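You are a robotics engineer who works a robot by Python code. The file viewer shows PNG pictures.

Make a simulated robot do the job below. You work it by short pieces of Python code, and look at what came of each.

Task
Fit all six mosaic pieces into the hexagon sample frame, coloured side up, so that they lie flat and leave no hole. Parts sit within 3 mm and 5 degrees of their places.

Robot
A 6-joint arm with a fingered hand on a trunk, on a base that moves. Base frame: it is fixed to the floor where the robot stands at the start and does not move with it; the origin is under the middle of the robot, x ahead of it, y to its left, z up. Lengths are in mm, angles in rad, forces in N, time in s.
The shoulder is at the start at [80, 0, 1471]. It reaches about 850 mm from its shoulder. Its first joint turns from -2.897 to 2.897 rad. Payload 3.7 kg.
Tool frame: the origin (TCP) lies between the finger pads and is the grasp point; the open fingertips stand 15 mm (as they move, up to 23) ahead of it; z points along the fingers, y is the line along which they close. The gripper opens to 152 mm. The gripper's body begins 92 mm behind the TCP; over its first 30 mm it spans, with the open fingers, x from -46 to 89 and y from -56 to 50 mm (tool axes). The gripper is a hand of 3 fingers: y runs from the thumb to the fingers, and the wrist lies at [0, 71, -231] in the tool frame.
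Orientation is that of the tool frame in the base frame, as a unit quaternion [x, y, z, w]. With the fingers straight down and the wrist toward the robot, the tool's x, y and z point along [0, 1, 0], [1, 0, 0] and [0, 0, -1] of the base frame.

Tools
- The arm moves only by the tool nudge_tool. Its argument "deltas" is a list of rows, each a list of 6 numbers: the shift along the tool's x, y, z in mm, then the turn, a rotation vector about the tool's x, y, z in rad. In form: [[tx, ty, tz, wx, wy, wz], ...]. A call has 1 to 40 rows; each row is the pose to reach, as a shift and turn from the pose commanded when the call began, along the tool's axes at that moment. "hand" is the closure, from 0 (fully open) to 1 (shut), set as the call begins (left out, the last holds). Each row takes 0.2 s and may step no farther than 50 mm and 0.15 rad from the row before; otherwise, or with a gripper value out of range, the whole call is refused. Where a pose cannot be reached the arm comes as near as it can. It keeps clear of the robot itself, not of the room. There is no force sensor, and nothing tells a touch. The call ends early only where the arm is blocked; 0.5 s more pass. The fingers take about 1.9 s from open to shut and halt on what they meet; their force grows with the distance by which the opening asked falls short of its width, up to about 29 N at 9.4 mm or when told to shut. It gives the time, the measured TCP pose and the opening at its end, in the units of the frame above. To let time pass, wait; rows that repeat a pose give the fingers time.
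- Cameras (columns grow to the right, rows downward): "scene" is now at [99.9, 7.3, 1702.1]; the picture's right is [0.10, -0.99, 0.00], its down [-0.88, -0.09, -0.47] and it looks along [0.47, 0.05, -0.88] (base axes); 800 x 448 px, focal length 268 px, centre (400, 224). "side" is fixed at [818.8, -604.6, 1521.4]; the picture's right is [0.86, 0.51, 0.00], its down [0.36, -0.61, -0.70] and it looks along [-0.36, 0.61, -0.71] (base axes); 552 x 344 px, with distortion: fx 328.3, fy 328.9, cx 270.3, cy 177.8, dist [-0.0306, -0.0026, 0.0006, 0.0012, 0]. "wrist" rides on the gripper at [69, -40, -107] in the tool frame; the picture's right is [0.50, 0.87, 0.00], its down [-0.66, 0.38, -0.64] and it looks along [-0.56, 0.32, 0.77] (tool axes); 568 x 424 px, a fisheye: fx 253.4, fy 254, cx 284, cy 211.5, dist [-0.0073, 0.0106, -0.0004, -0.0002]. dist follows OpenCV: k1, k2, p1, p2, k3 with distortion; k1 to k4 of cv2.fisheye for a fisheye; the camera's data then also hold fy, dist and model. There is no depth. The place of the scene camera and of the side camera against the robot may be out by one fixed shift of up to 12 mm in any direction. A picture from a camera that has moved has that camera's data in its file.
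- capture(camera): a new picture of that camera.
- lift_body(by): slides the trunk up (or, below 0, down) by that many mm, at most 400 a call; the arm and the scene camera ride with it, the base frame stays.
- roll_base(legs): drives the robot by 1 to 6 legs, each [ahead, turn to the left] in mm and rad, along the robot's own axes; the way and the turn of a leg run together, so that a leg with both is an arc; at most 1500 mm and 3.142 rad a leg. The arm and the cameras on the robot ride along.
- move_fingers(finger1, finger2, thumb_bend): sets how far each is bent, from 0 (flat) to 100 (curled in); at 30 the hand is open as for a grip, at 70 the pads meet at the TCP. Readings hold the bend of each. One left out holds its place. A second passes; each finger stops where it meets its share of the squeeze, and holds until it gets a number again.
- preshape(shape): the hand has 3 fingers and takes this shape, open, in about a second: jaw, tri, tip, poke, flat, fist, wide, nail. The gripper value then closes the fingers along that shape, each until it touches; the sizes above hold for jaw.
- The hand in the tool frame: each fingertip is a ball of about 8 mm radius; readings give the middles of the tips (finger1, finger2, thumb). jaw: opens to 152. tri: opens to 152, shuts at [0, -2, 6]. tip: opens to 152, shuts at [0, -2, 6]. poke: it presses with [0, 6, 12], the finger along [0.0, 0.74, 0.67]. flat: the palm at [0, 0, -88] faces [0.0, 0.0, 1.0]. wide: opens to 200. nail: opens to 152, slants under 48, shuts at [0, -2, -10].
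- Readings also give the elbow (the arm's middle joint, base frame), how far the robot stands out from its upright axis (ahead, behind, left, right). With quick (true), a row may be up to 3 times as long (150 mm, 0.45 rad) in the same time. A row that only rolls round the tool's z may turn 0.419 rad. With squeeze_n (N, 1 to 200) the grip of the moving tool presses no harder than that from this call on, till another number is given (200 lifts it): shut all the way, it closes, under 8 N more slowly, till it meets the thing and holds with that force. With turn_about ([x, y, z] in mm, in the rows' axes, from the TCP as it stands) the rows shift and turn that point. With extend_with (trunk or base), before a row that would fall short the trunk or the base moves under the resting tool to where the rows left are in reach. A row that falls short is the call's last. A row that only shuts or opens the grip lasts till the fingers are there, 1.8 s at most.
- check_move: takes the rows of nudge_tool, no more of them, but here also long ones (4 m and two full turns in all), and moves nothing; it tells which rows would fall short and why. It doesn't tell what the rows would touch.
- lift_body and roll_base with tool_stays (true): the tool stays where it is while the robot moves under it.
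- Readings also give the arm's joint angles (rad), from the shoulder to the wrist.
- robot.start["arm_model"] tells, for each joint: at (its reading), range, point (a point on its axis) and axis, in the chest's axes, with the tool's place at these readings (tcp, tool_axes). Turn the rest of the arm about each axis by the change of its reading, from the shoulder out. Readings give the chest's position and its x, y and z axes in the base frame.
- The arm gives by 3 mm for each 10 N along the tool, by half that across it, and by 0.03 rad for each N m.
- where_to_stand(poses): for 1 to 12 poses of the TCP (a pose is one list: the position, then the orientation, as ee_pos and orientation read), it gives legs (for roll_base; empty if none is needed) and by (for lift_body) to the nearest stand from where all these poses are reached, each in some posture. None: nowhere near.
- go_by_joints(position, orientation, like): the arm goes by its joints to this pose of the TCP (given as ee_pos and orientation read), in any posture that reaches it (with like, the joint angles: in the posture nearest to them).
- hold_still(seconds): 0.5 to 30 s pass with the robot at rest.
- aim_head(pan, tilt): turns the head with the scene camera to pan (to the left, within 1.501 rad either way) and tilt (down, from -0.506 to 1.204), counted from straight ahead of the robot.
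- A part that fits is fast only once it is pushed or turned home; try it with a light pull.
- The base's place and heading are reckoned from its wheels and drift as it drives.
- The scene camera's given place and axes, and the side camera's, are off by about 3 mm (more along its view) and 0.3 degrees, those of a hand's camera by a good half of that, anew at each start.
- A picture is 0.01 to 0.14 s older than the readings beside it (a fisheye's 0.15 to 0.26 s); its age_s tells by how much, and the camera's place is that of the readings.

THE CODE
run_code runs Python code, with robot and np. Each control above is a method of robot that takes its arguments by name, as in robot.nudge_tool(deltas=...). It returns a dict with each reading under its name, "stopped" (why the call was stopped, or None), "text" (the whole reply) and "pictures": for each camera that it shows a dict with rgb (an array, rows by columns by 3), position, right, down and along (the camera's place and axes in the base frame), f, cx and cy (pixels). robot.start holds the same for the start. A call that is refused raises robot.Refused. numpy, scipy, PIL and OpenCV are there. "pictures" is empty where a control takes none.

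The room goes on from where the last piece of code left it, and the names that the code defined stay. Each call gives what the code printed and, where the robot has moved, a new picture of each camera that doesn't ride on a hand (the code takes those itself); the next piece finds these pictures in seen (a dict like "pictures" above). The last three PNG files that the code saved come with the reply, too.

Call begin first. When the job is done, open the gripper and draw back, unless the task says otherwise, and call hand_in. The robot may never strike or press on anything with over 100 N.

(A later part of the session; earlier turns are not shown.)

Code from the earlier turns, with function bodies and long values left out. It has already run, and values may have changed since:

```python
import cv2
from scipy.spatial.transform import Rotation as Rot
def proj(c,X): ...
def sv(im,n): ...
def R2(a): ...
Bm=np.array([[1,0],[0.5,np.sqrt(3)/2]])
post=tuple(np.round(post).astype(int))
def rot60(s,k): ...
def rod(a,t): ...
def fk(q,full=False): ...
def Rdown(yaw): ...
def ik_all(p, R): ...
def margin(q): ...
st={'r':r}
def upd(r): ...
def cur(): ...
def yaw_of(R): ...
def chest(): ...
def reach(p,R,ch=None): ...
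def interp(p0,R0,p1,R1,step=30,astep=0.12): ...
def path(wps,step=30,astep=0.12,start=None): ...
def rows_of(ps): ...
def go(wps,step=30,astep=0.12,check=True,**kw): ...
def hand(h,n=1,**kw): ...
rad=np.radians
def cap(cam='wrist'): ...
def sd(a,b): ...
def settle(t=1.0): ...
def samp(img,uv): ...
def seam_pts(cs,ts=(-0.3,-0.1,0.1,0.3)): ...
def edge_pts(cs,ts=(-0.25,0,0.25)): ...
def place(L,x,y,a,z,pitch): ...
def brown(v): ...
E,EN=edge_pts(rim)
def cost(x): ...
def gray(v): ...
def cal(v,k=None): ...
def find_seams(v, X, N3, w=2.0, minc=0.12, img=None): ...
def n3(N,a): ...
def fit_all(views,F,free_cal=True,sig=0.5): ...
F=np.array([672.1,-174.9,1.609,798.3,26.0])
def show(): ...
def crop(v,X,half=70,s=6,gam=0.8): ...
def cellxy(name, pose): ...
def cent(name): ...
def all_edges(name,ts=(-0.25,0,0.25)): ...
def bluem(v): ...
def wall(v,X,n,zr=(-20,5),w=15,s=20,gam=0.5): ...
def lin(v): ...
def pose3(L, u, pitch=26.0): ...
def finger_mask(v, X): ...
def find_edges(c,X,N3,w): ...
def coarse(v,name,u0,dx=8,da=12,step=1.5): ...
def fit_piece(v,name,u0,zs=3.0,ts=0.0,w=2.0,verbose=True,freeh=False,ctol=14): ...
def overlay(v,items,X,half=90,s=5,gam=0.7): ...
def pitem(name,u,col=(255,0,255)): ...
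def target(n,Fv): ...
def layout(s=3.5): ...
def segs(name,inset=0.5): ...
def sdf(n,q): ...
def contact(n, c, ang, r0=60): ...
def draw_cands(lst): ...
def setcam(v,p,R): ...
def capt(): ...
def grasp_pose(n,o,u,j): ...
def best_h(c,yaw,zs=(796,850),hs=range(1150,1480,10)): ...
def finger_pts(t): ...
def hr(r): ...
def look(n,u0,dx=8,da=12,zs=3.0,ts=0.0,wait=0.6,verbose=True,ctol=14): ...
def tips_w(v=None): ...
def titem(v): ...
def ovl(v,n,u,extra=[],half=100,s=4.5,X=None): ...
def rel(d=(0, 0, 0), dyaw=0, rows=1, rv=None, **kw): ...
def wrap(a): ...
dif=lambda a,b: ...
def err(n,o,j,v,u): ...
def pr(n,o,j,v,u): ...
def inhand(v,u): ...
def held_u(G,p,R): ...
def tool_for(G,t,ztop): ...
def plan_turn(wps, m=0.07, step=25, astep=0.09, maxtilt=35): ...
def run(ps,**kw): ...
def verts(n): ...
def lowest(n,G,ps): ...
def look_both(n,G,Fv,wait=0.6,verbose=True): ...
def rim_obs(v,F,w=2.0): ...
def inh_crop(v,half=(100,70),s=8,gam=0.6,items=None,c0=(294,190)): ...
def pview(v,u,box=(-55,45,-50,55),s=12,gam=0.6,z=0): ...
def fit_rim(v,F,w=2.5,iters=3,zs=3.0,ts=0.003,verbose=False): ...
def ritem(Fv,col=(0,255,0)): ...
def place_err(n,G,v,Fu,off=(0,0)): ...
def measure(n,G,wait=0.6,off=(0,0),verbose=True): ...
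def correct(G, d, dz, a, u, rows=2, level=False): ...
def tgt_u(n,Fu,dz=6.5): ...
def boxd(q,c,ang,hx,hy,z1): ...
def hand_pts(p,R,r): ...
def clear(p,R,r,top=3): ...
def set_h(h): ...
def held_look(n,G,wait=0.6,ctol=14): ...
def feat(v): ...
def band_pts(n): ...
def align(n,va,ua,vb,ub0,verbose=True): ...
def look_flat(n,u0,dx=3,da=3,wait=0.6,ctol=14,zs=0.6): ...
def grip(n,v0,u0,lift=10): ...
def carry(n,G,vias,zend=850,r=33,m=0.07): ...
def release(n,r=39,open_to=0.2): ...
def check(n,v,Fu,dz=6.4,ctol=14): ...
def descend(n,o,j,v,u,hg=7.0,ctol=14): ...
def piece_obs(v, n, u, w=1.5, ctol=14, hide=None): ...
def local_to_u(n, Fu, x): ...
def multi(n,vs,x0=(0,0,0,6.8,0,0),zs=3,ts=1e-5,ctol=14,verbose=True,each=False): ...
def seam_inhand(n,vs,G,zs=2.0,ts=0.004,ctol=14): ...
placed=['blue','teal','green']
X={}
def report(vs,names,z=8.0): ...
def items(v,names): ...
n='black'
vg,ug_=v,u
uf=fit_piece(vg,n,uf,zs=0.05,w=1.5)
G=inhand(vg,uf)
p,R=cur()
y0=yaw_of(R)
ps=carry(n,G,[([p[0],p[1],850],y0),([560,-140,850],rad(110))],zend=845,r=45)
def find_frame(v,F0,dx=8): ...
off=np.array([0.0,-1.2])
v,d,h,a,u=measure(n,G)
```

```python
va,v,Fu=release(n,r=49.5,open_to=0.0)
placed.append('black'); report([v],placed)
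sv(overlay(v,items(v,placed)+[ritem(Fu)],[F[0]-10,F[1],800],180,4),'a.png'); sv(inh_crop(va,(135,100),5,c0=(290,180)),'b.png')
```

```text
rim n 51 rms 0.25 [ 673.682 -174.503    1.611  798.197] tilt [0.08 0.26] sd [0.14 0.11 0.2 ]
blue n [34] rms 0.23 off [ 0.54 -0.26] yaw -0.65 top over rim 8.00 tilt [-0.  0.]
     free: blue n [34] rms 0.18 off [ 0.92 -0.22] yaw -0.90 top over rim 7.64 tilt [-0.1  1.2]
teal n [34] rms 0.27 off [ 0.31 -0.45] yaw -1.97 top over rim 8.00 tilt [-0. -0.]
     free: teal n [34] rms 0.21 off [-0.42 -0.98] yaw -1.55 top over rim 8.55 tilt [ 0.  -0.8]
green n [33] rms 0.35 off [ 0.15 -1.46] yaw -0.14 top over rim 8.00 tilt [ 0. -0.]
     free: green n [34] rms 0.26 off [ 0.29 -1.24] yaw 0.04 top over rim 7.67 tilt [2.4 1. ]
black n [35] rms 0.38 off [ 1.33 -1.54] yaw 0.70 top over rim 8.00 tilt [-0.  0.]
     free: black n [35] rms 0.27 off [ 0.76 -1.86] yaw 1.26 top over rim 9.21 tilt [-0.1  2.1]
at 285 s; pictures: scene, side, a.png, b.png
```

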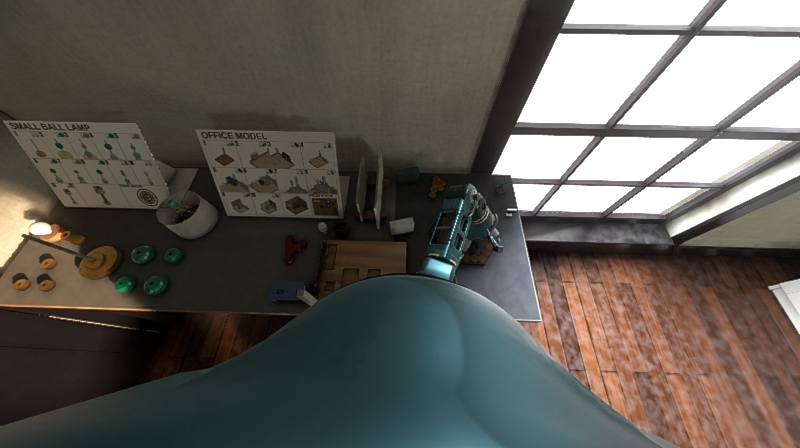

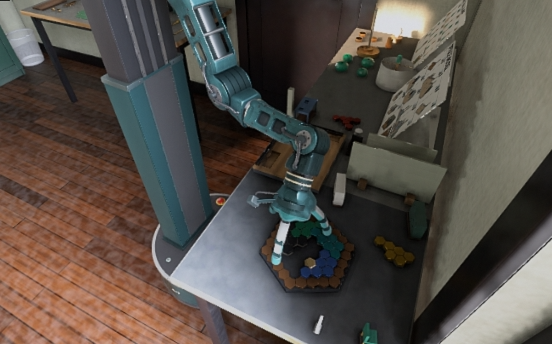

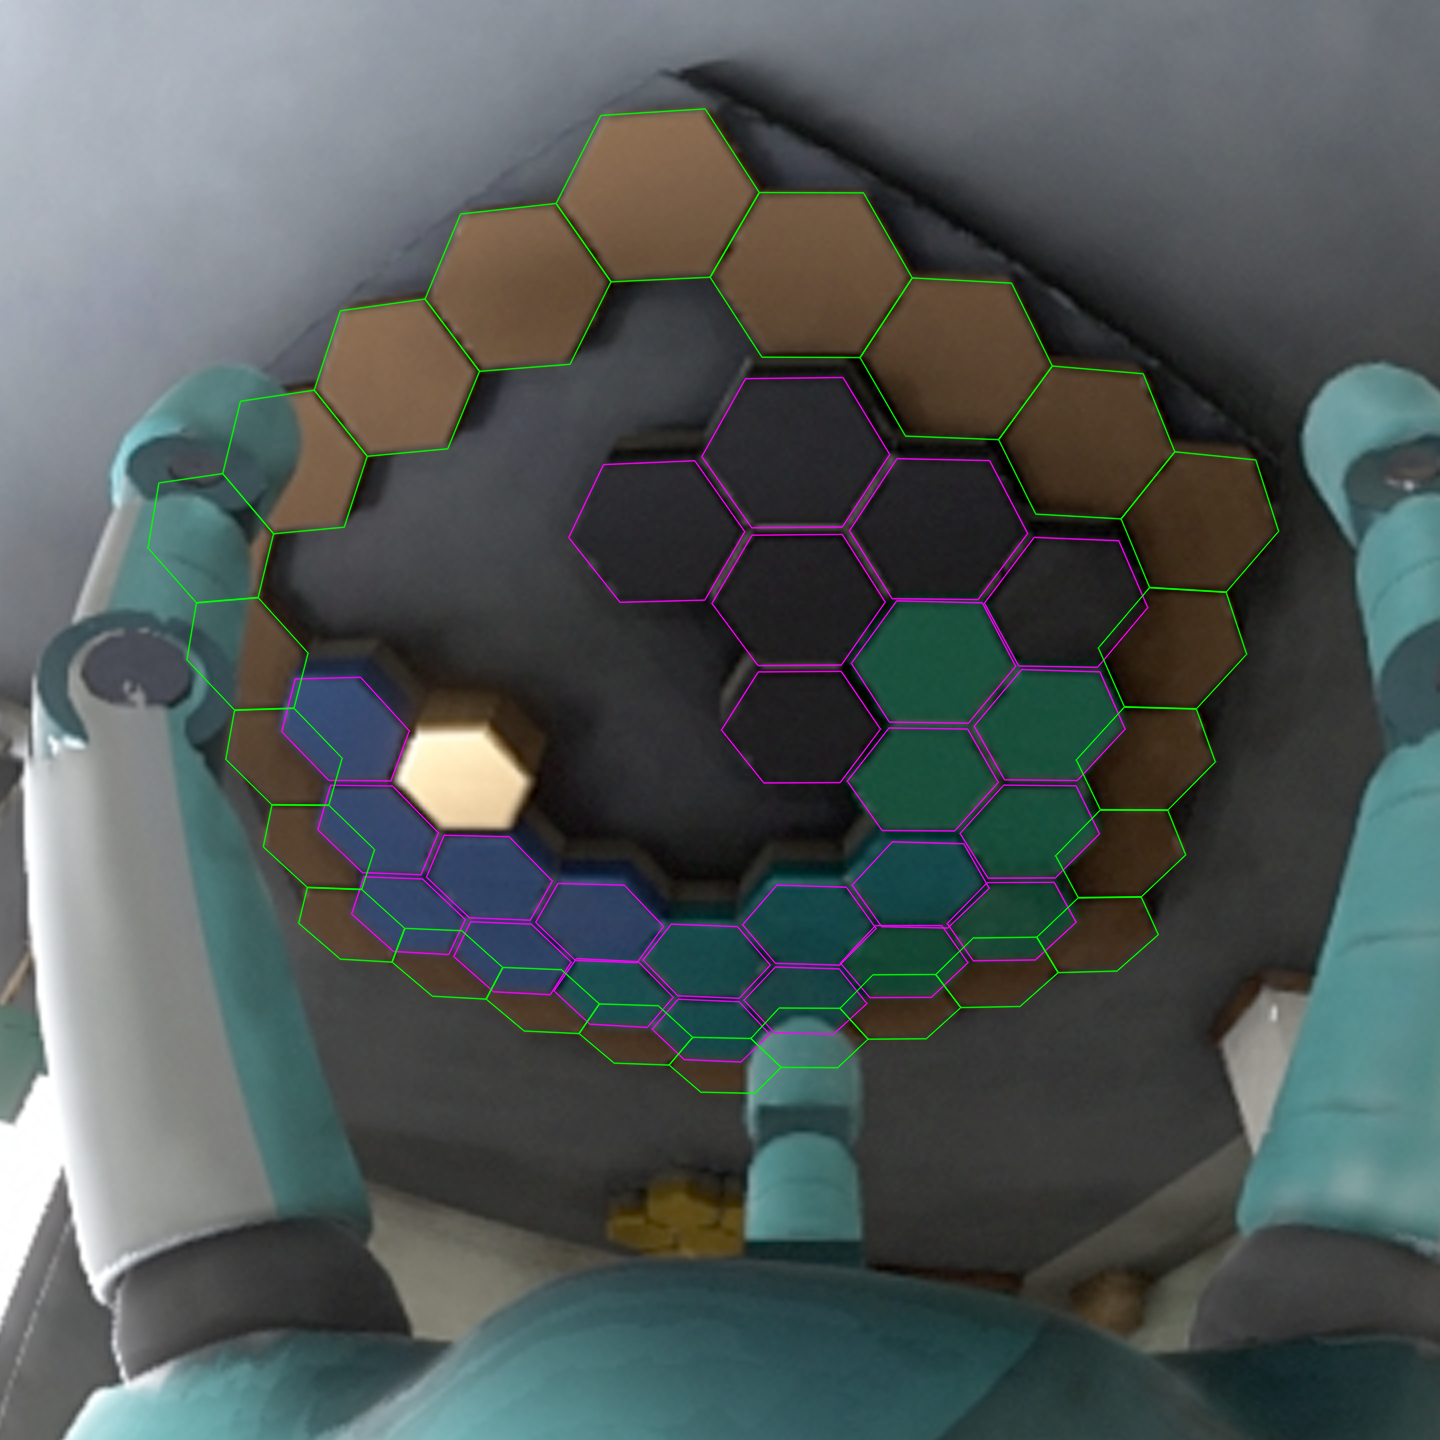

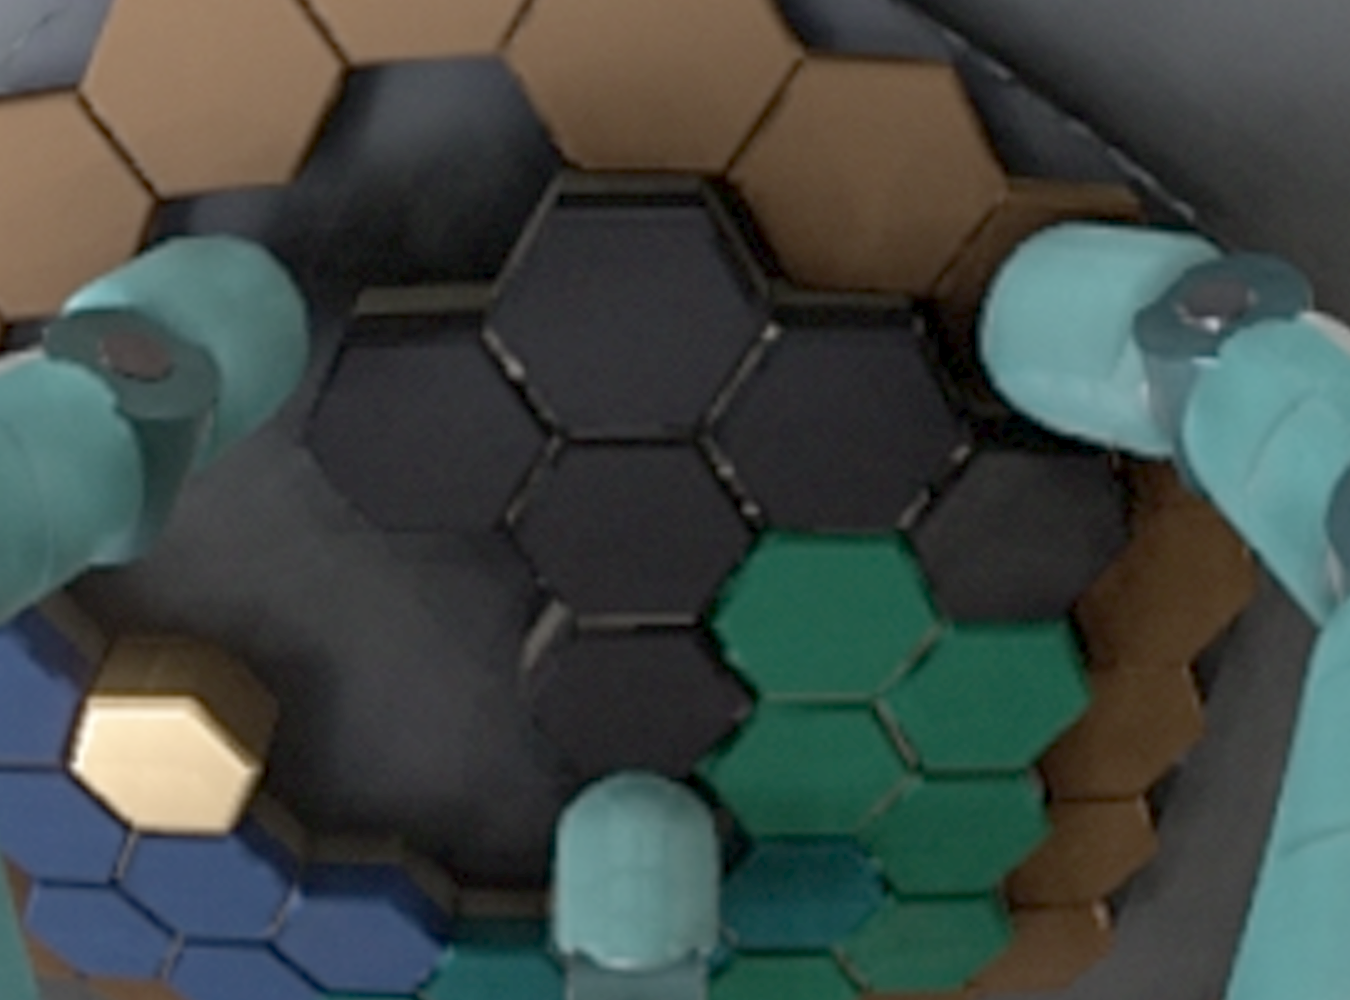

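```python
def survey(poses):
    out=[]
    for p,y in poses:
        p0,R0=cur(); run(plan_turn([(p0,yaw_of(R0)),(p,rad(y))])); settle(0.8); v=capt(); st['F']=fit_rim(v,st['F'],w=3.5,verbose=True); out.append(v)
    return out
vs=[v]+survey([((665,-150,860),140)])
p0,R0=cur(); run(plan_turn([(p0,yaw_of(R0)),((645,-170,865),rad(70)),((620,-170,865),rad(0)),((630,-170,865),rad(-70))]))
vs+=survey([((640,-175,860),-110),((650,-180,860),-165)])
for m in placed:
    X[m]=multi(m,vs,x0=(0,0,0,8,0,0),zs=3)
    for x in vs: print('     ',end=''); multi(m,[x],x0=X[m],zs=0.01)
sv(np.hstack([overlay(x,items(x,placed),[F[0],F[1],800],150,3) for x in vs[2:]]),'a.png')
```

```text
rows 10 tilt max 0.0 ends 0.0 0.0 margin 0.36 max dq 0.09 min elbow 1.27
rim n 59 rms 0.23 [ 672.584 -174.641    1.608  797.652] tilt [0.04 0.1 ] sd [0.05 0.09 0.2 ]
rows 42 tilt max 31.0 ends 0.0 19.0 margin 0.07 max dq 0.1 min elbow 1.06
rows 8 tilt max 10.0 ends 10.0 0.0 margin 0.07 max dq 0.08 min elbow 0.96
Traceback (most recent call last):
  File "code63", line 9, in <module>
    vs+=survey([((640,-175,860),-110),((650,-180,860),-165)])
        ~~~~~~^^^^^^^^^^^^^^^^^^^^^^^^^^^^^^^^^^^^^^^^^^^^^^^
  File "code63", line 5, in survey
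    p0,R0=cur(); run(plan_turn([(p0,yaw_of(R0)),(p,rad(y))])); settle(0.8); v=capt(); st['F']=fit_rim(v,st['F'],w=3.5,verbose=True); out.append(v)
                 ~~~^^^^^^^^^^^^^^^^^^^^^^^^^^^^^^^^^^^^^^^^^
  File "code26", line 38, in run
    rows=rows_of(ps[:k]); r=upd(robot.nudge_tool(deltas=rows,**kw)); ps=ps[k:]
                                ~~~~~~~~~~~~~~~~^^^^^^^^^^^^^^^^^^
Refused: row 1 steps farther than a row can; nothing moved
at 298 s; pictures: scene, side
```

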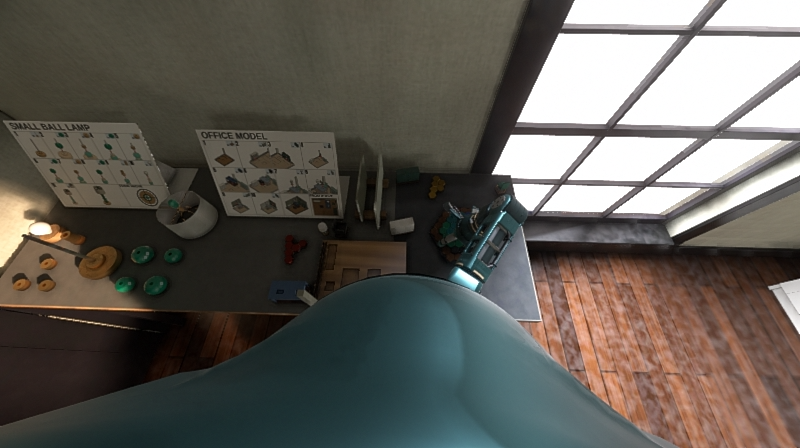

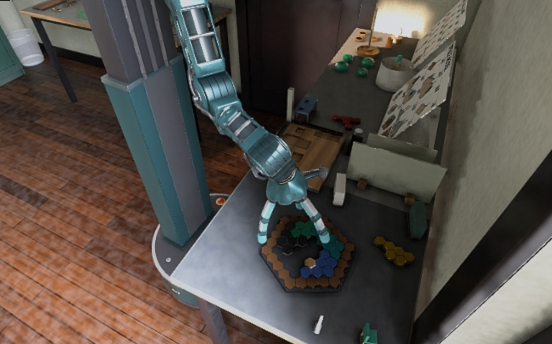

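```python
def run(ps,floor=None,**kw):
    ps=path([ps[0]],step=30,astep=0.12)+list(ps[1:])
    if floor is not None:
        t=np.array(st['r']['fingertips']); lo=min((p+t@R.T)[:,2].min() for p,R in ps)-10
        if lo<floor: raise Exception('fingertips as low as %.0f'%lo)
    while ps:
        p0,R0=cur(); k=0
        while k<min(40,len(ps)) and Rot.from_matrix(R0.T@ps[k][1]).magnitude()<2.8: k+=1
        rows=rows_of(ps[:k]); r=upd(robot.nudge_tool(deltas=rows,**kw)); ps=ps[k:]
        if r.get('stopped') or 'out of reach' in r['text']: raise Exception(r['text'])
show(); print(tips_w())
vs+=survey([((640,-175,865),-110),((650,-180,860),-165)])
for m in placed:
    X[m]=multi(m,vs,x0=(0,0,0,8,0,0),zs=3)
    for x in vs: print('     ',end=''); multi(m,[x],x0=X[m],zs=0.01)
sv(np.hstack([overlay(x,items(x,placed),[F[0],F[1],800],150,3) for x in vs[2:]]),'a.png')
```

```text
t 297.8 p [ 630.4 -168.8  863.9] yaw -72.1 tilt 18.8 w 151.8 tip tips [[74.1, 42.2, 6.3], [-73.1, 41.8, 5.8], [-0.3, -84.6, 7.2]] q [0.515, 0.361, 0.0, 1.354, 0.506, -1.916, 0.754] chest [139.0, -1.0, 1401.7]
[[ 712.08265342 -182.93760374  884.86216332]
 [ 578.5198301  -233.84419296  849.68061417]
 [ 606.82389157  -91.14848498  838.93003152]]
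rows 8 tilt max 11.0 ends 11.0 0.0 margin 0.07 max dq 0.08 min elbow 1.01
rim n 69 rms 0.23 [ 672.966 -172.114    1.608  798.117] tilt [ 0.32 -0.52] sd [0.07 0.06 0.24]
rows 11 tilt max 0.0 ends 0.0 0.0 margin 0.34 max dq 0.09 min elbow 1.1
rim n 68 rms 0.2 [ 672.961 -172.937    1.608  797.854] tilt [ 0.2  -0.23] sd [0.06 0.07 0.19]
blue n [35, 39, 39, 40] rms 0.36 off [ 0.1  -0.05] yaw 0.24 top over rim 8.15 tilt [0. 0.]
     blue n [34] rms 0.23 off [ 0.37 -0.28] yaw -0.64 top over rim 8.15 tilt [-0.  0.]
     blue n [39] rms 0.30 off [ 0.17 -0.02] yaw 0.30 top over rim 8.15 tilt [-0. -0.]
     blue n [39] rms 0.26 off [-0.    0.12] yaw 0.34 top over rim 8.15 tilt [ 0. -0.]
     blue n [40] rms 0.32 off [ 0.03 -0.11] yaw 0.25 top over rim 8.15 tilt [ 0. -0.]
teal n [35, 39, 35, 27] rms 0.37 off [-0.43 -0.89] yaw -0.26 top over rim 8.19 tilt [-0. -0.]
     teal n [34] rms 0.26 off [ 0.1  -0.56] yaw -1.92 top over rim 8.19 tilt [-0. -0.]
     teal n [39] rms 0.24 off [-0.57 -0.94] yaw -0.22 top over rim 8.19 tilt [0. 0.]
     teal n [35] rms 0.39 off [-0.5  -0.88] yaw -0.25 top over rim 8.19 tilt [-0. -0.]
     teal n [25] rms 0.31 off [-0.31 -0.63] yaw 0.88 top over rim 8.19 tilt [-0. -0.]
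green n [33, 35, 35, 34] rms 0.37 off [ 0.13 -1.23] yaw 0.37 top over rim 7.87 tilt [ 0. -0.]
     green n [33] rms 0.36 off [ 0.23 -1.39] yaw -0.16 top over rim 7.87 tilt [ 0. -0.]
     green n [35] rms 0.27 off [ 0.06 -1.38] yaw 0.41 top over rim 7.87 tilt [-0.  0.]
     green n [35] rms 0.30 off [ 0.05 -1.07] yaw 0.59 top over rim 7.87 tilt [ 0. -0.]
     green n [34] rms 0.32 off [ 0.13 -1.12] yaw 0.28 top over rim 7.87 tilt [-0.  0.]
black n [35, 35, 35, 34] rms 0.35 off [ 1.28 -1.28] yaw 0.91 top over rim 8.03 tilt [0. 0.]
     black n [35] rms 0.38 off [ 1.32 -1.55] yaw 0.71 top over rim 8.03 tilt [-0.  0.]
     black n [35] rms 0.22 off [ 1.32 -1.25] yaw 0.94 top over rim 8.03 tilt [0. 0.]
     black n [35] rms 0.27 off [ 1.13 -1.05] yaw 1.34 top over rim 8.03 tilt [ 0. -0.]
     black n [35] rms 0.25 off [ 1.26 -1.23] yaw 0.59 top over rim 8.03 tilt [0. 0.]
at 304 s; pictures: scene, side, a.png
```

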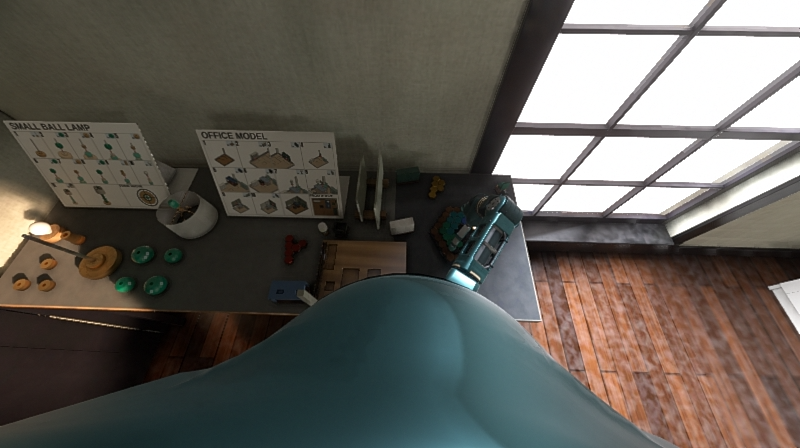

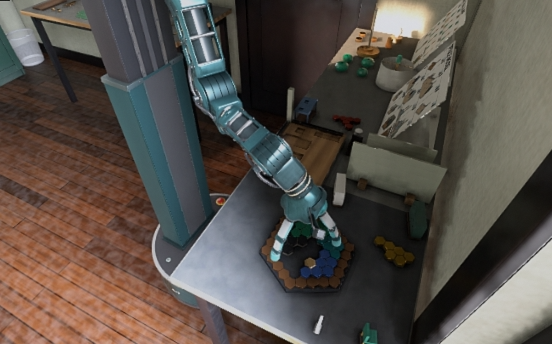

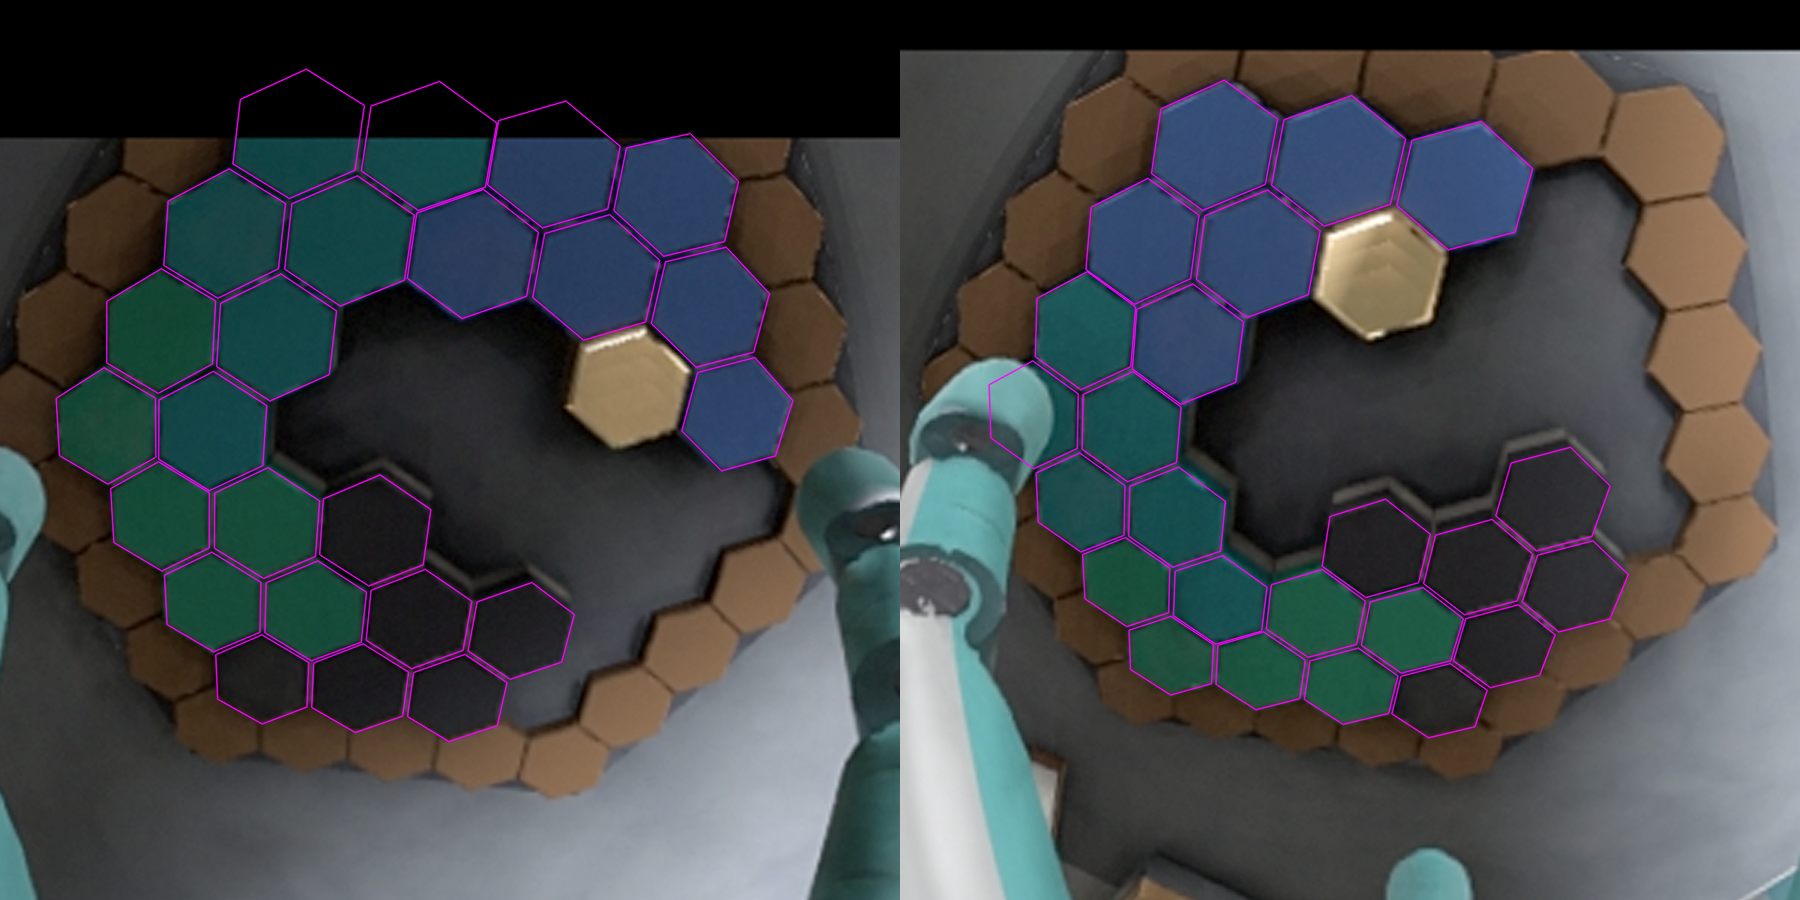

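```python
upd(robot.preshape(shape='poke')); settle(1.0); show(); print(st['r']['bend'])
v=capt(); d_=cap('side')
sv(np.hstack([inh_crop(v,(160,130),3,c0=(284,200)),cv2.resize(d_['rgb'][170:300,240:400],None,fx=6,fy=6,interpolation=cv2.INTER_CUBIC)]),'a.png')
for t in titem(v): print(t.round(1),proj(v,t).round(1))
```

```text
t 306.8 p [ 650.5 -180.5  861.6] yaw -164.7 tilt 0.3 w 0.1 poke tips [[16.0, 9.6, -33.4], [-16.9, 10.7, -32.9], [0.0, 0.1, 6.7]] q [0.497, 0.347, 0.0, 1.354, 0.496, -1.197, 2.313] chest [138.9, -0.9, 1401.7]
[78.0, 78.0, 90.0]
[ 645.3 -198.8  895. ] [323.9 227.6]
[ 635.6 -167.3  894.3] [285.6 270. ]
[ 650.4 -181.   854.8] [284.  189.1]
at 307 s; pictures: scene, side, a.png
```

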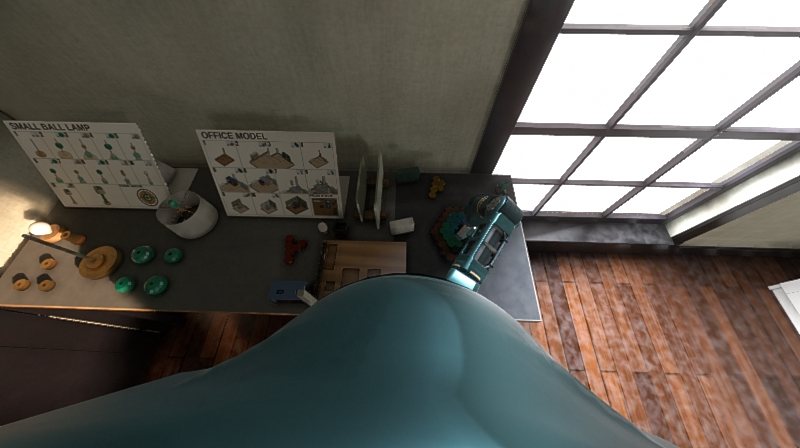

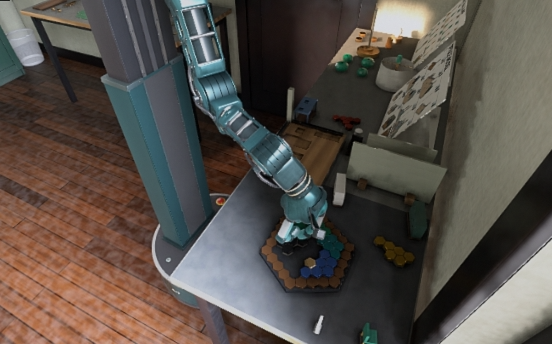

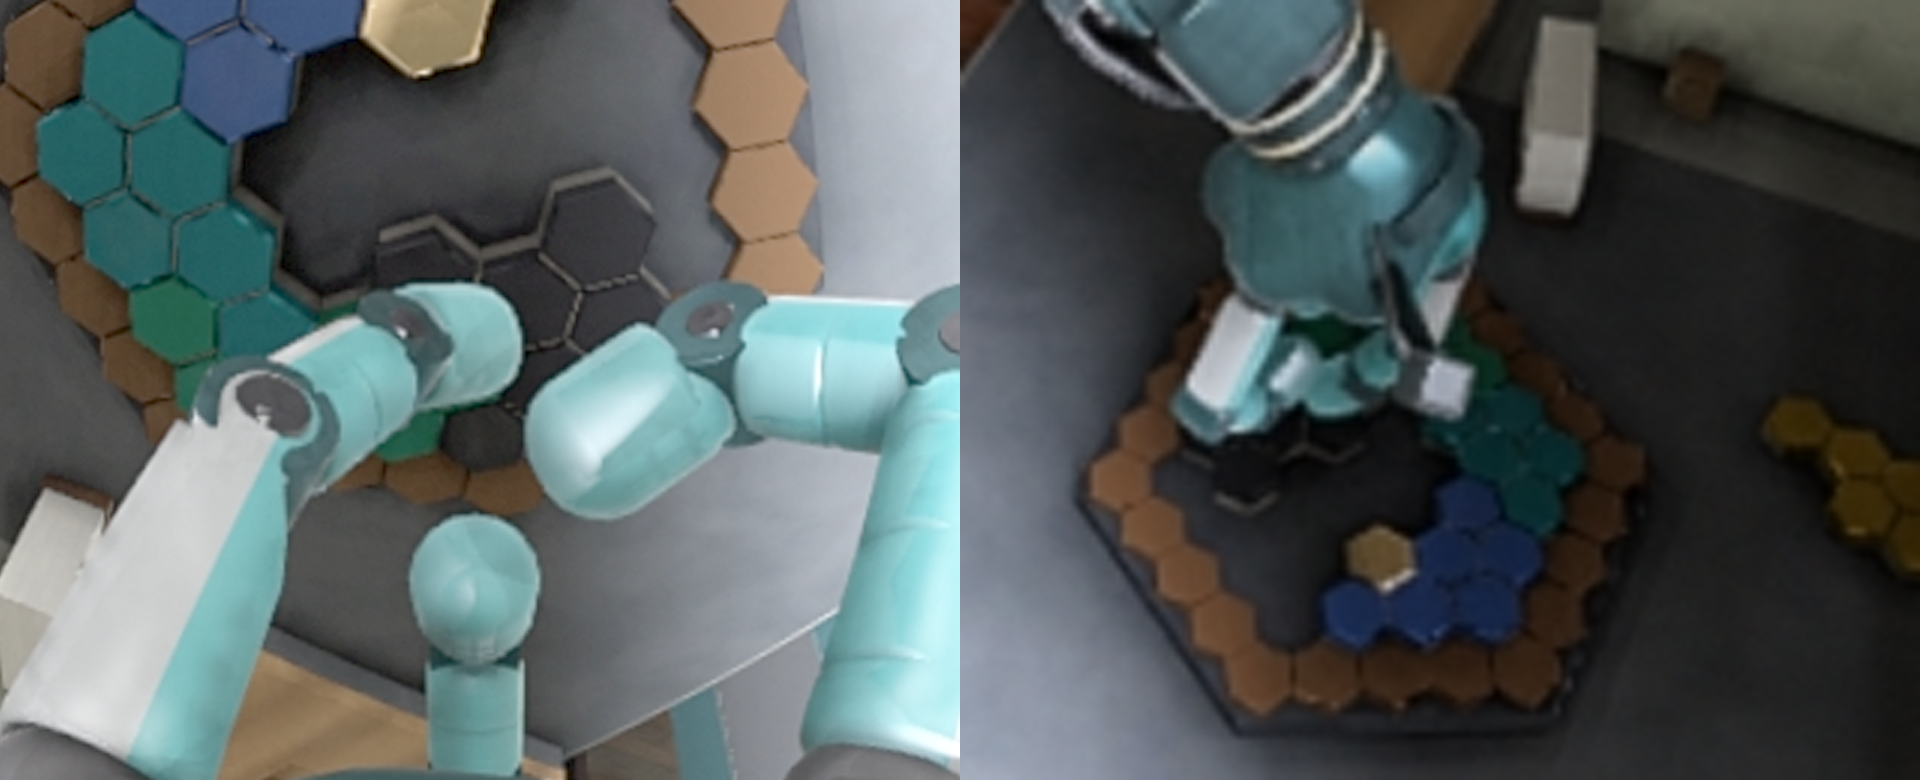

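```python
_fp=finger_pts
def finger_pts(t):
    t=np.array(t,float)
    if np.hypot(t[0],t[1])<3.5:
        return [(t+np.array([0,-.74,-.67])*s,12) for s in np.arange(0,60,5)]+[(np.array([0,-44,-33-s]),14) for s in np.arange(0,70,8)]
    if t[2]<-20:
        e=np.r_[t[:2],0]/np.hypot(t[0],t[1]); return [(t,12),(t+e*12+[0,0,4],13),(t+e*25+[0,0,2],13),(t+e*38+[0,0,-6],13),(t+e*50+[0,0,-18],14),(t+e*45+[0,0,-40],14)]
    return _fp(t)
def latxy(c,Fu): return pose3((np.array(c,float)@Bm)[None],Fu)[0]
def poke_clear(q,yaw,names,Fu,ztip=6.0):
    # least gap between the thumb capsule (r 10) and the pieces/post, thumb centre ztip over the rim
    e=np.array([np.cos(yaw),np.sin(yaw)]); out={}
    for m in names+['post']:
        ds=[]
        for s in np.arange(0,35,2.):
            c=q-e*.74*s; dz=max(0,ztip+.67*s-8)
            if m=='post': dh=np.linalg.norm(c-latxy(post,Fu)[:2])-14
            else:
                u=local_to_u(m,Fu,X[m]); dh=sdf(m,((c-u[:2])@R2(u[2]))[None])[0]
            ds.append(np.hypot(max(dh,0),dz)-10)
        out[m]=round(float(min(ds)),1)
    return out
Fu=st['F']; ang=Fu[2]+np.pi/3; e=np.array([np.cos(ang),np.sin(ang)])
face=(latxy((-1,1),Fu)[:2]+latxy((-1,2),Fu)[:2])/2; yw=rad(174)
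for s in (18,15,12,10,8): print(s,poke_clear(face-e*s,yw,placed,Fu))
q=face-e*16; print(reach([q[0],q[1],810],Rdown(yw)))
go([([q[0],q[1],835],Rdown(yw))],step=15); settle(0.6); v=capt(); Fu=fit_rim(v,Fu,verbose=True); st['F']=Fu
face=(latxy((-1,1),Fu)[:2]+latxy((-1,2),Fu)[:2])/2; q=face-e*16
rel(np.r_[q,Fu[3]+6+6.5]-v['tool'][0],rows=5); settle(0.6); v=capt(); Fu=fit_rim(v,Fu,verbose=True); st['F']=Fu; show()
def tipstate(v,face,e): 
    t=v['tool'][0]+v['tool'][1]@np.array([0,0,6.5]); d=t[:2]-face; print('tip: before face %.1f, aside %.1f, over rim %.1f'%(-d@e,e[0]*d[1]-e[1]*d[0],t[2]-v['rim'][3])); return -d@e,e[0]*d[1]-e[1]*d[0]
face=(latxy((-1,1),Fu)[:2]+latxy((-1,2),Fu)[:2])/2; s,t_=tipstate(v,face,e)
sv(inh_crop(v,(160,130),4,c0=(284,170),items=items(v,placed)+[ritem(Fu)]),'a.png')
```

```text
18 {'blue': 22.5, 'teal': 38.3, 'green': 23.6, 'black': 5.0, 'post': 12.2}
15 {'blue': 24.8, 'teal': 38.0, 'green': 21.0, 'black': 3.5, 'post': 14.4}
12 {'blue': 27.2, 'teal': 37.7, 'green': 18.3, 'black': 0.7, 'post': 16.6}
10 {'blue': 28.8, 'teal': 37.6, 'green': 16.6, 'black': -1.3, 'post': 18.0}
8 {'blue': 30.5, 'teal': 37.5, 'green': 15.0, 'black': -3.3, 'post': 19.4}
(np.float64(0.3327270139030958), array([ 0.45852754,  0.34163037,  1.16647231,  0.29722898, -0.86357236,
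        2.66924299]))
rim n 50 rms 0.17 [ 673.749 -174.39     1.607  797.518] tilt [ 0.17 -0.08] sd [0.08 0.1  0.15]
rim n 57 rms 0.19 [ 672.303 -173.753    1.609  798.013] tilt [ 0.27 -0.04] sd [0.05 0.07 0.1 ]
t 310.6 p [ 651.8 -188.2  810. ] yaw 173.8 tilt 0.3 w 0.1 poke tips [[16.0, 9.6, -33.4], [-16.9, 10.7, -32.9], [0.0, 0.1, 6.7]] q [0.461, 0.344, 0.0, 1.164, 0.3, -0.864, 2.672] chest [138.9, -0.9, 1401.7]
tip: before face 15.5, aside 0.2, over rim 5.5
at 311 s; pictures: scene, side, a.png
```

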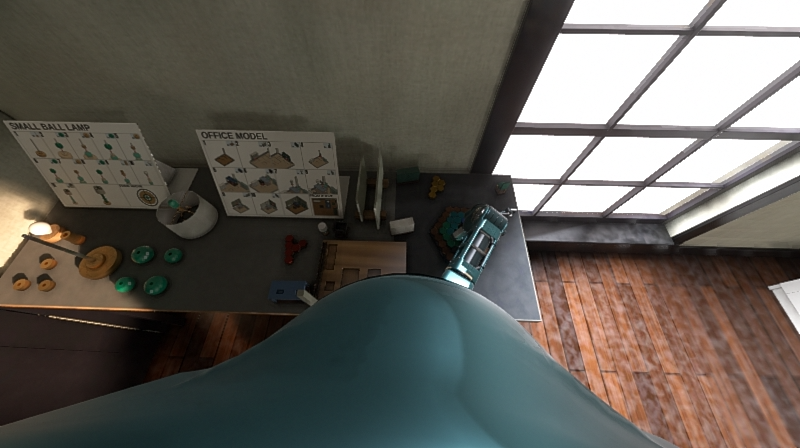

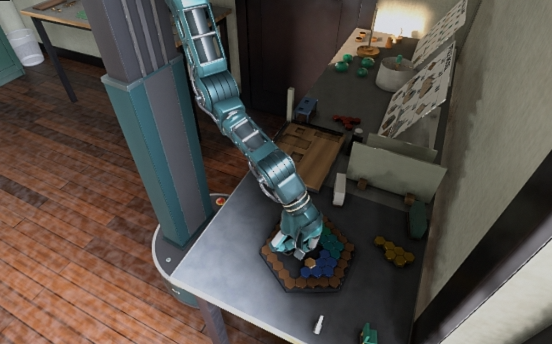

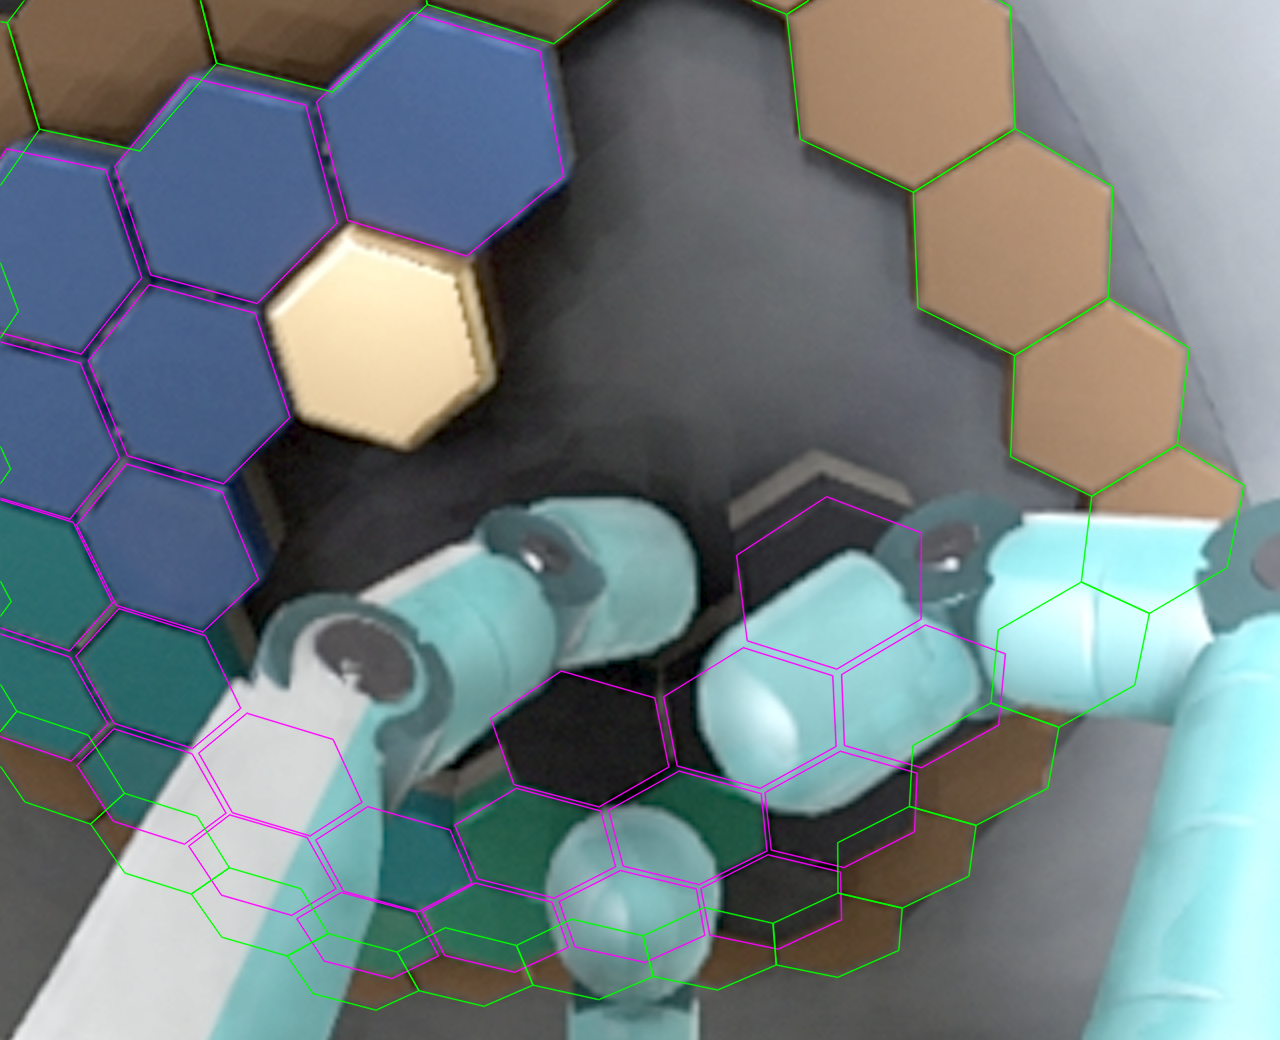

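```python
ims=[]
for sg in (10.0,8.0,6.8):
    rel(np.r_[e*(s-sg)-np.array([-e[1],e[0]])*t_*0.5,0],rows=4); settle(0.6); v=capt(); Fu=fit_rim(v,Fu); face=(latxy((-1,1),Fu)[:2]+latxy((-1,2),Fu)[:2])/2; s,t_=tipstate(v,face,e); print(Fu[:3].round(3),v['tips'][2])
    ims.append(inh_crop(v,(75,55),8,c0=(305,180),items=items(v,['black'])+[ritem(Fu)]))
sv(cv2.resize(np.vstack(ims),None,fx=0.7,fy=0.7,interpolation=cv2.INTER_AREA),'a.png')
rel(np.r_[-e*7,0],rows=3); rel([0,0,45],rows=4); upd(robot.preshape(shape='tip')); hand(0.0); 
st['F']=Fu; vs=survey([((655,-180,858),-165)]) if False else None
go([([655,-180,858],Rdown(rad(-165)))]); settle(0.8); v=capt(); Fu=fit_rim(v,Fu,verbose=True); st['F']=Fu
for m in placed: X[m]=multi(m,[v],x0=(0,0,0,8,0,0),zs=0.01)
sv(overlay(v,items(v,placed),[F[0],F[1],800],150,4),'b.png')
```

```text
tip: before face 10.1, aside 0.6, over rim 5.4
[ 673.217 -173.51     1.609] [0.0, 0.1, 6.7]
tip: before face 7.7, aside 0.2, over rim 5.6
[ 673.79  -173.866    1.608] [0.0, 0.1, 6.7]
tip: before face 7.7, aside 0.2, over rim 5.6
[ 673.805 -173.887    1.608] [0.0, 0.1, 6.7]
rim n 66 rms 0.31 [ 673.254 -173.543    1.607  798.068] tilt [ 0.06 -0.3 ] sd [0.09 0.07 0.21]
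blue n [40] rms 0.32 off [0.09 0.01] yaw 0.33 top over rim 8.00 tilt [-0. -0.]
teal n [35] rms 0.25 off [-0.2  -0.84] yaw -0.42 top over rim 8.00 tilt [ 0. -0.]
green n [31] rms 0.30 off [ 0.43 -1.16] yaw 0.11 top over rim 8.00 tilt [-0.  0.]
black n [34] rms 0.33 off [ 1.04 -0.94] yaw 0.95 top over rim 8.00 tilt [0. 0.]
at 320 s; pictures: scene, side, a.png, b.png
```

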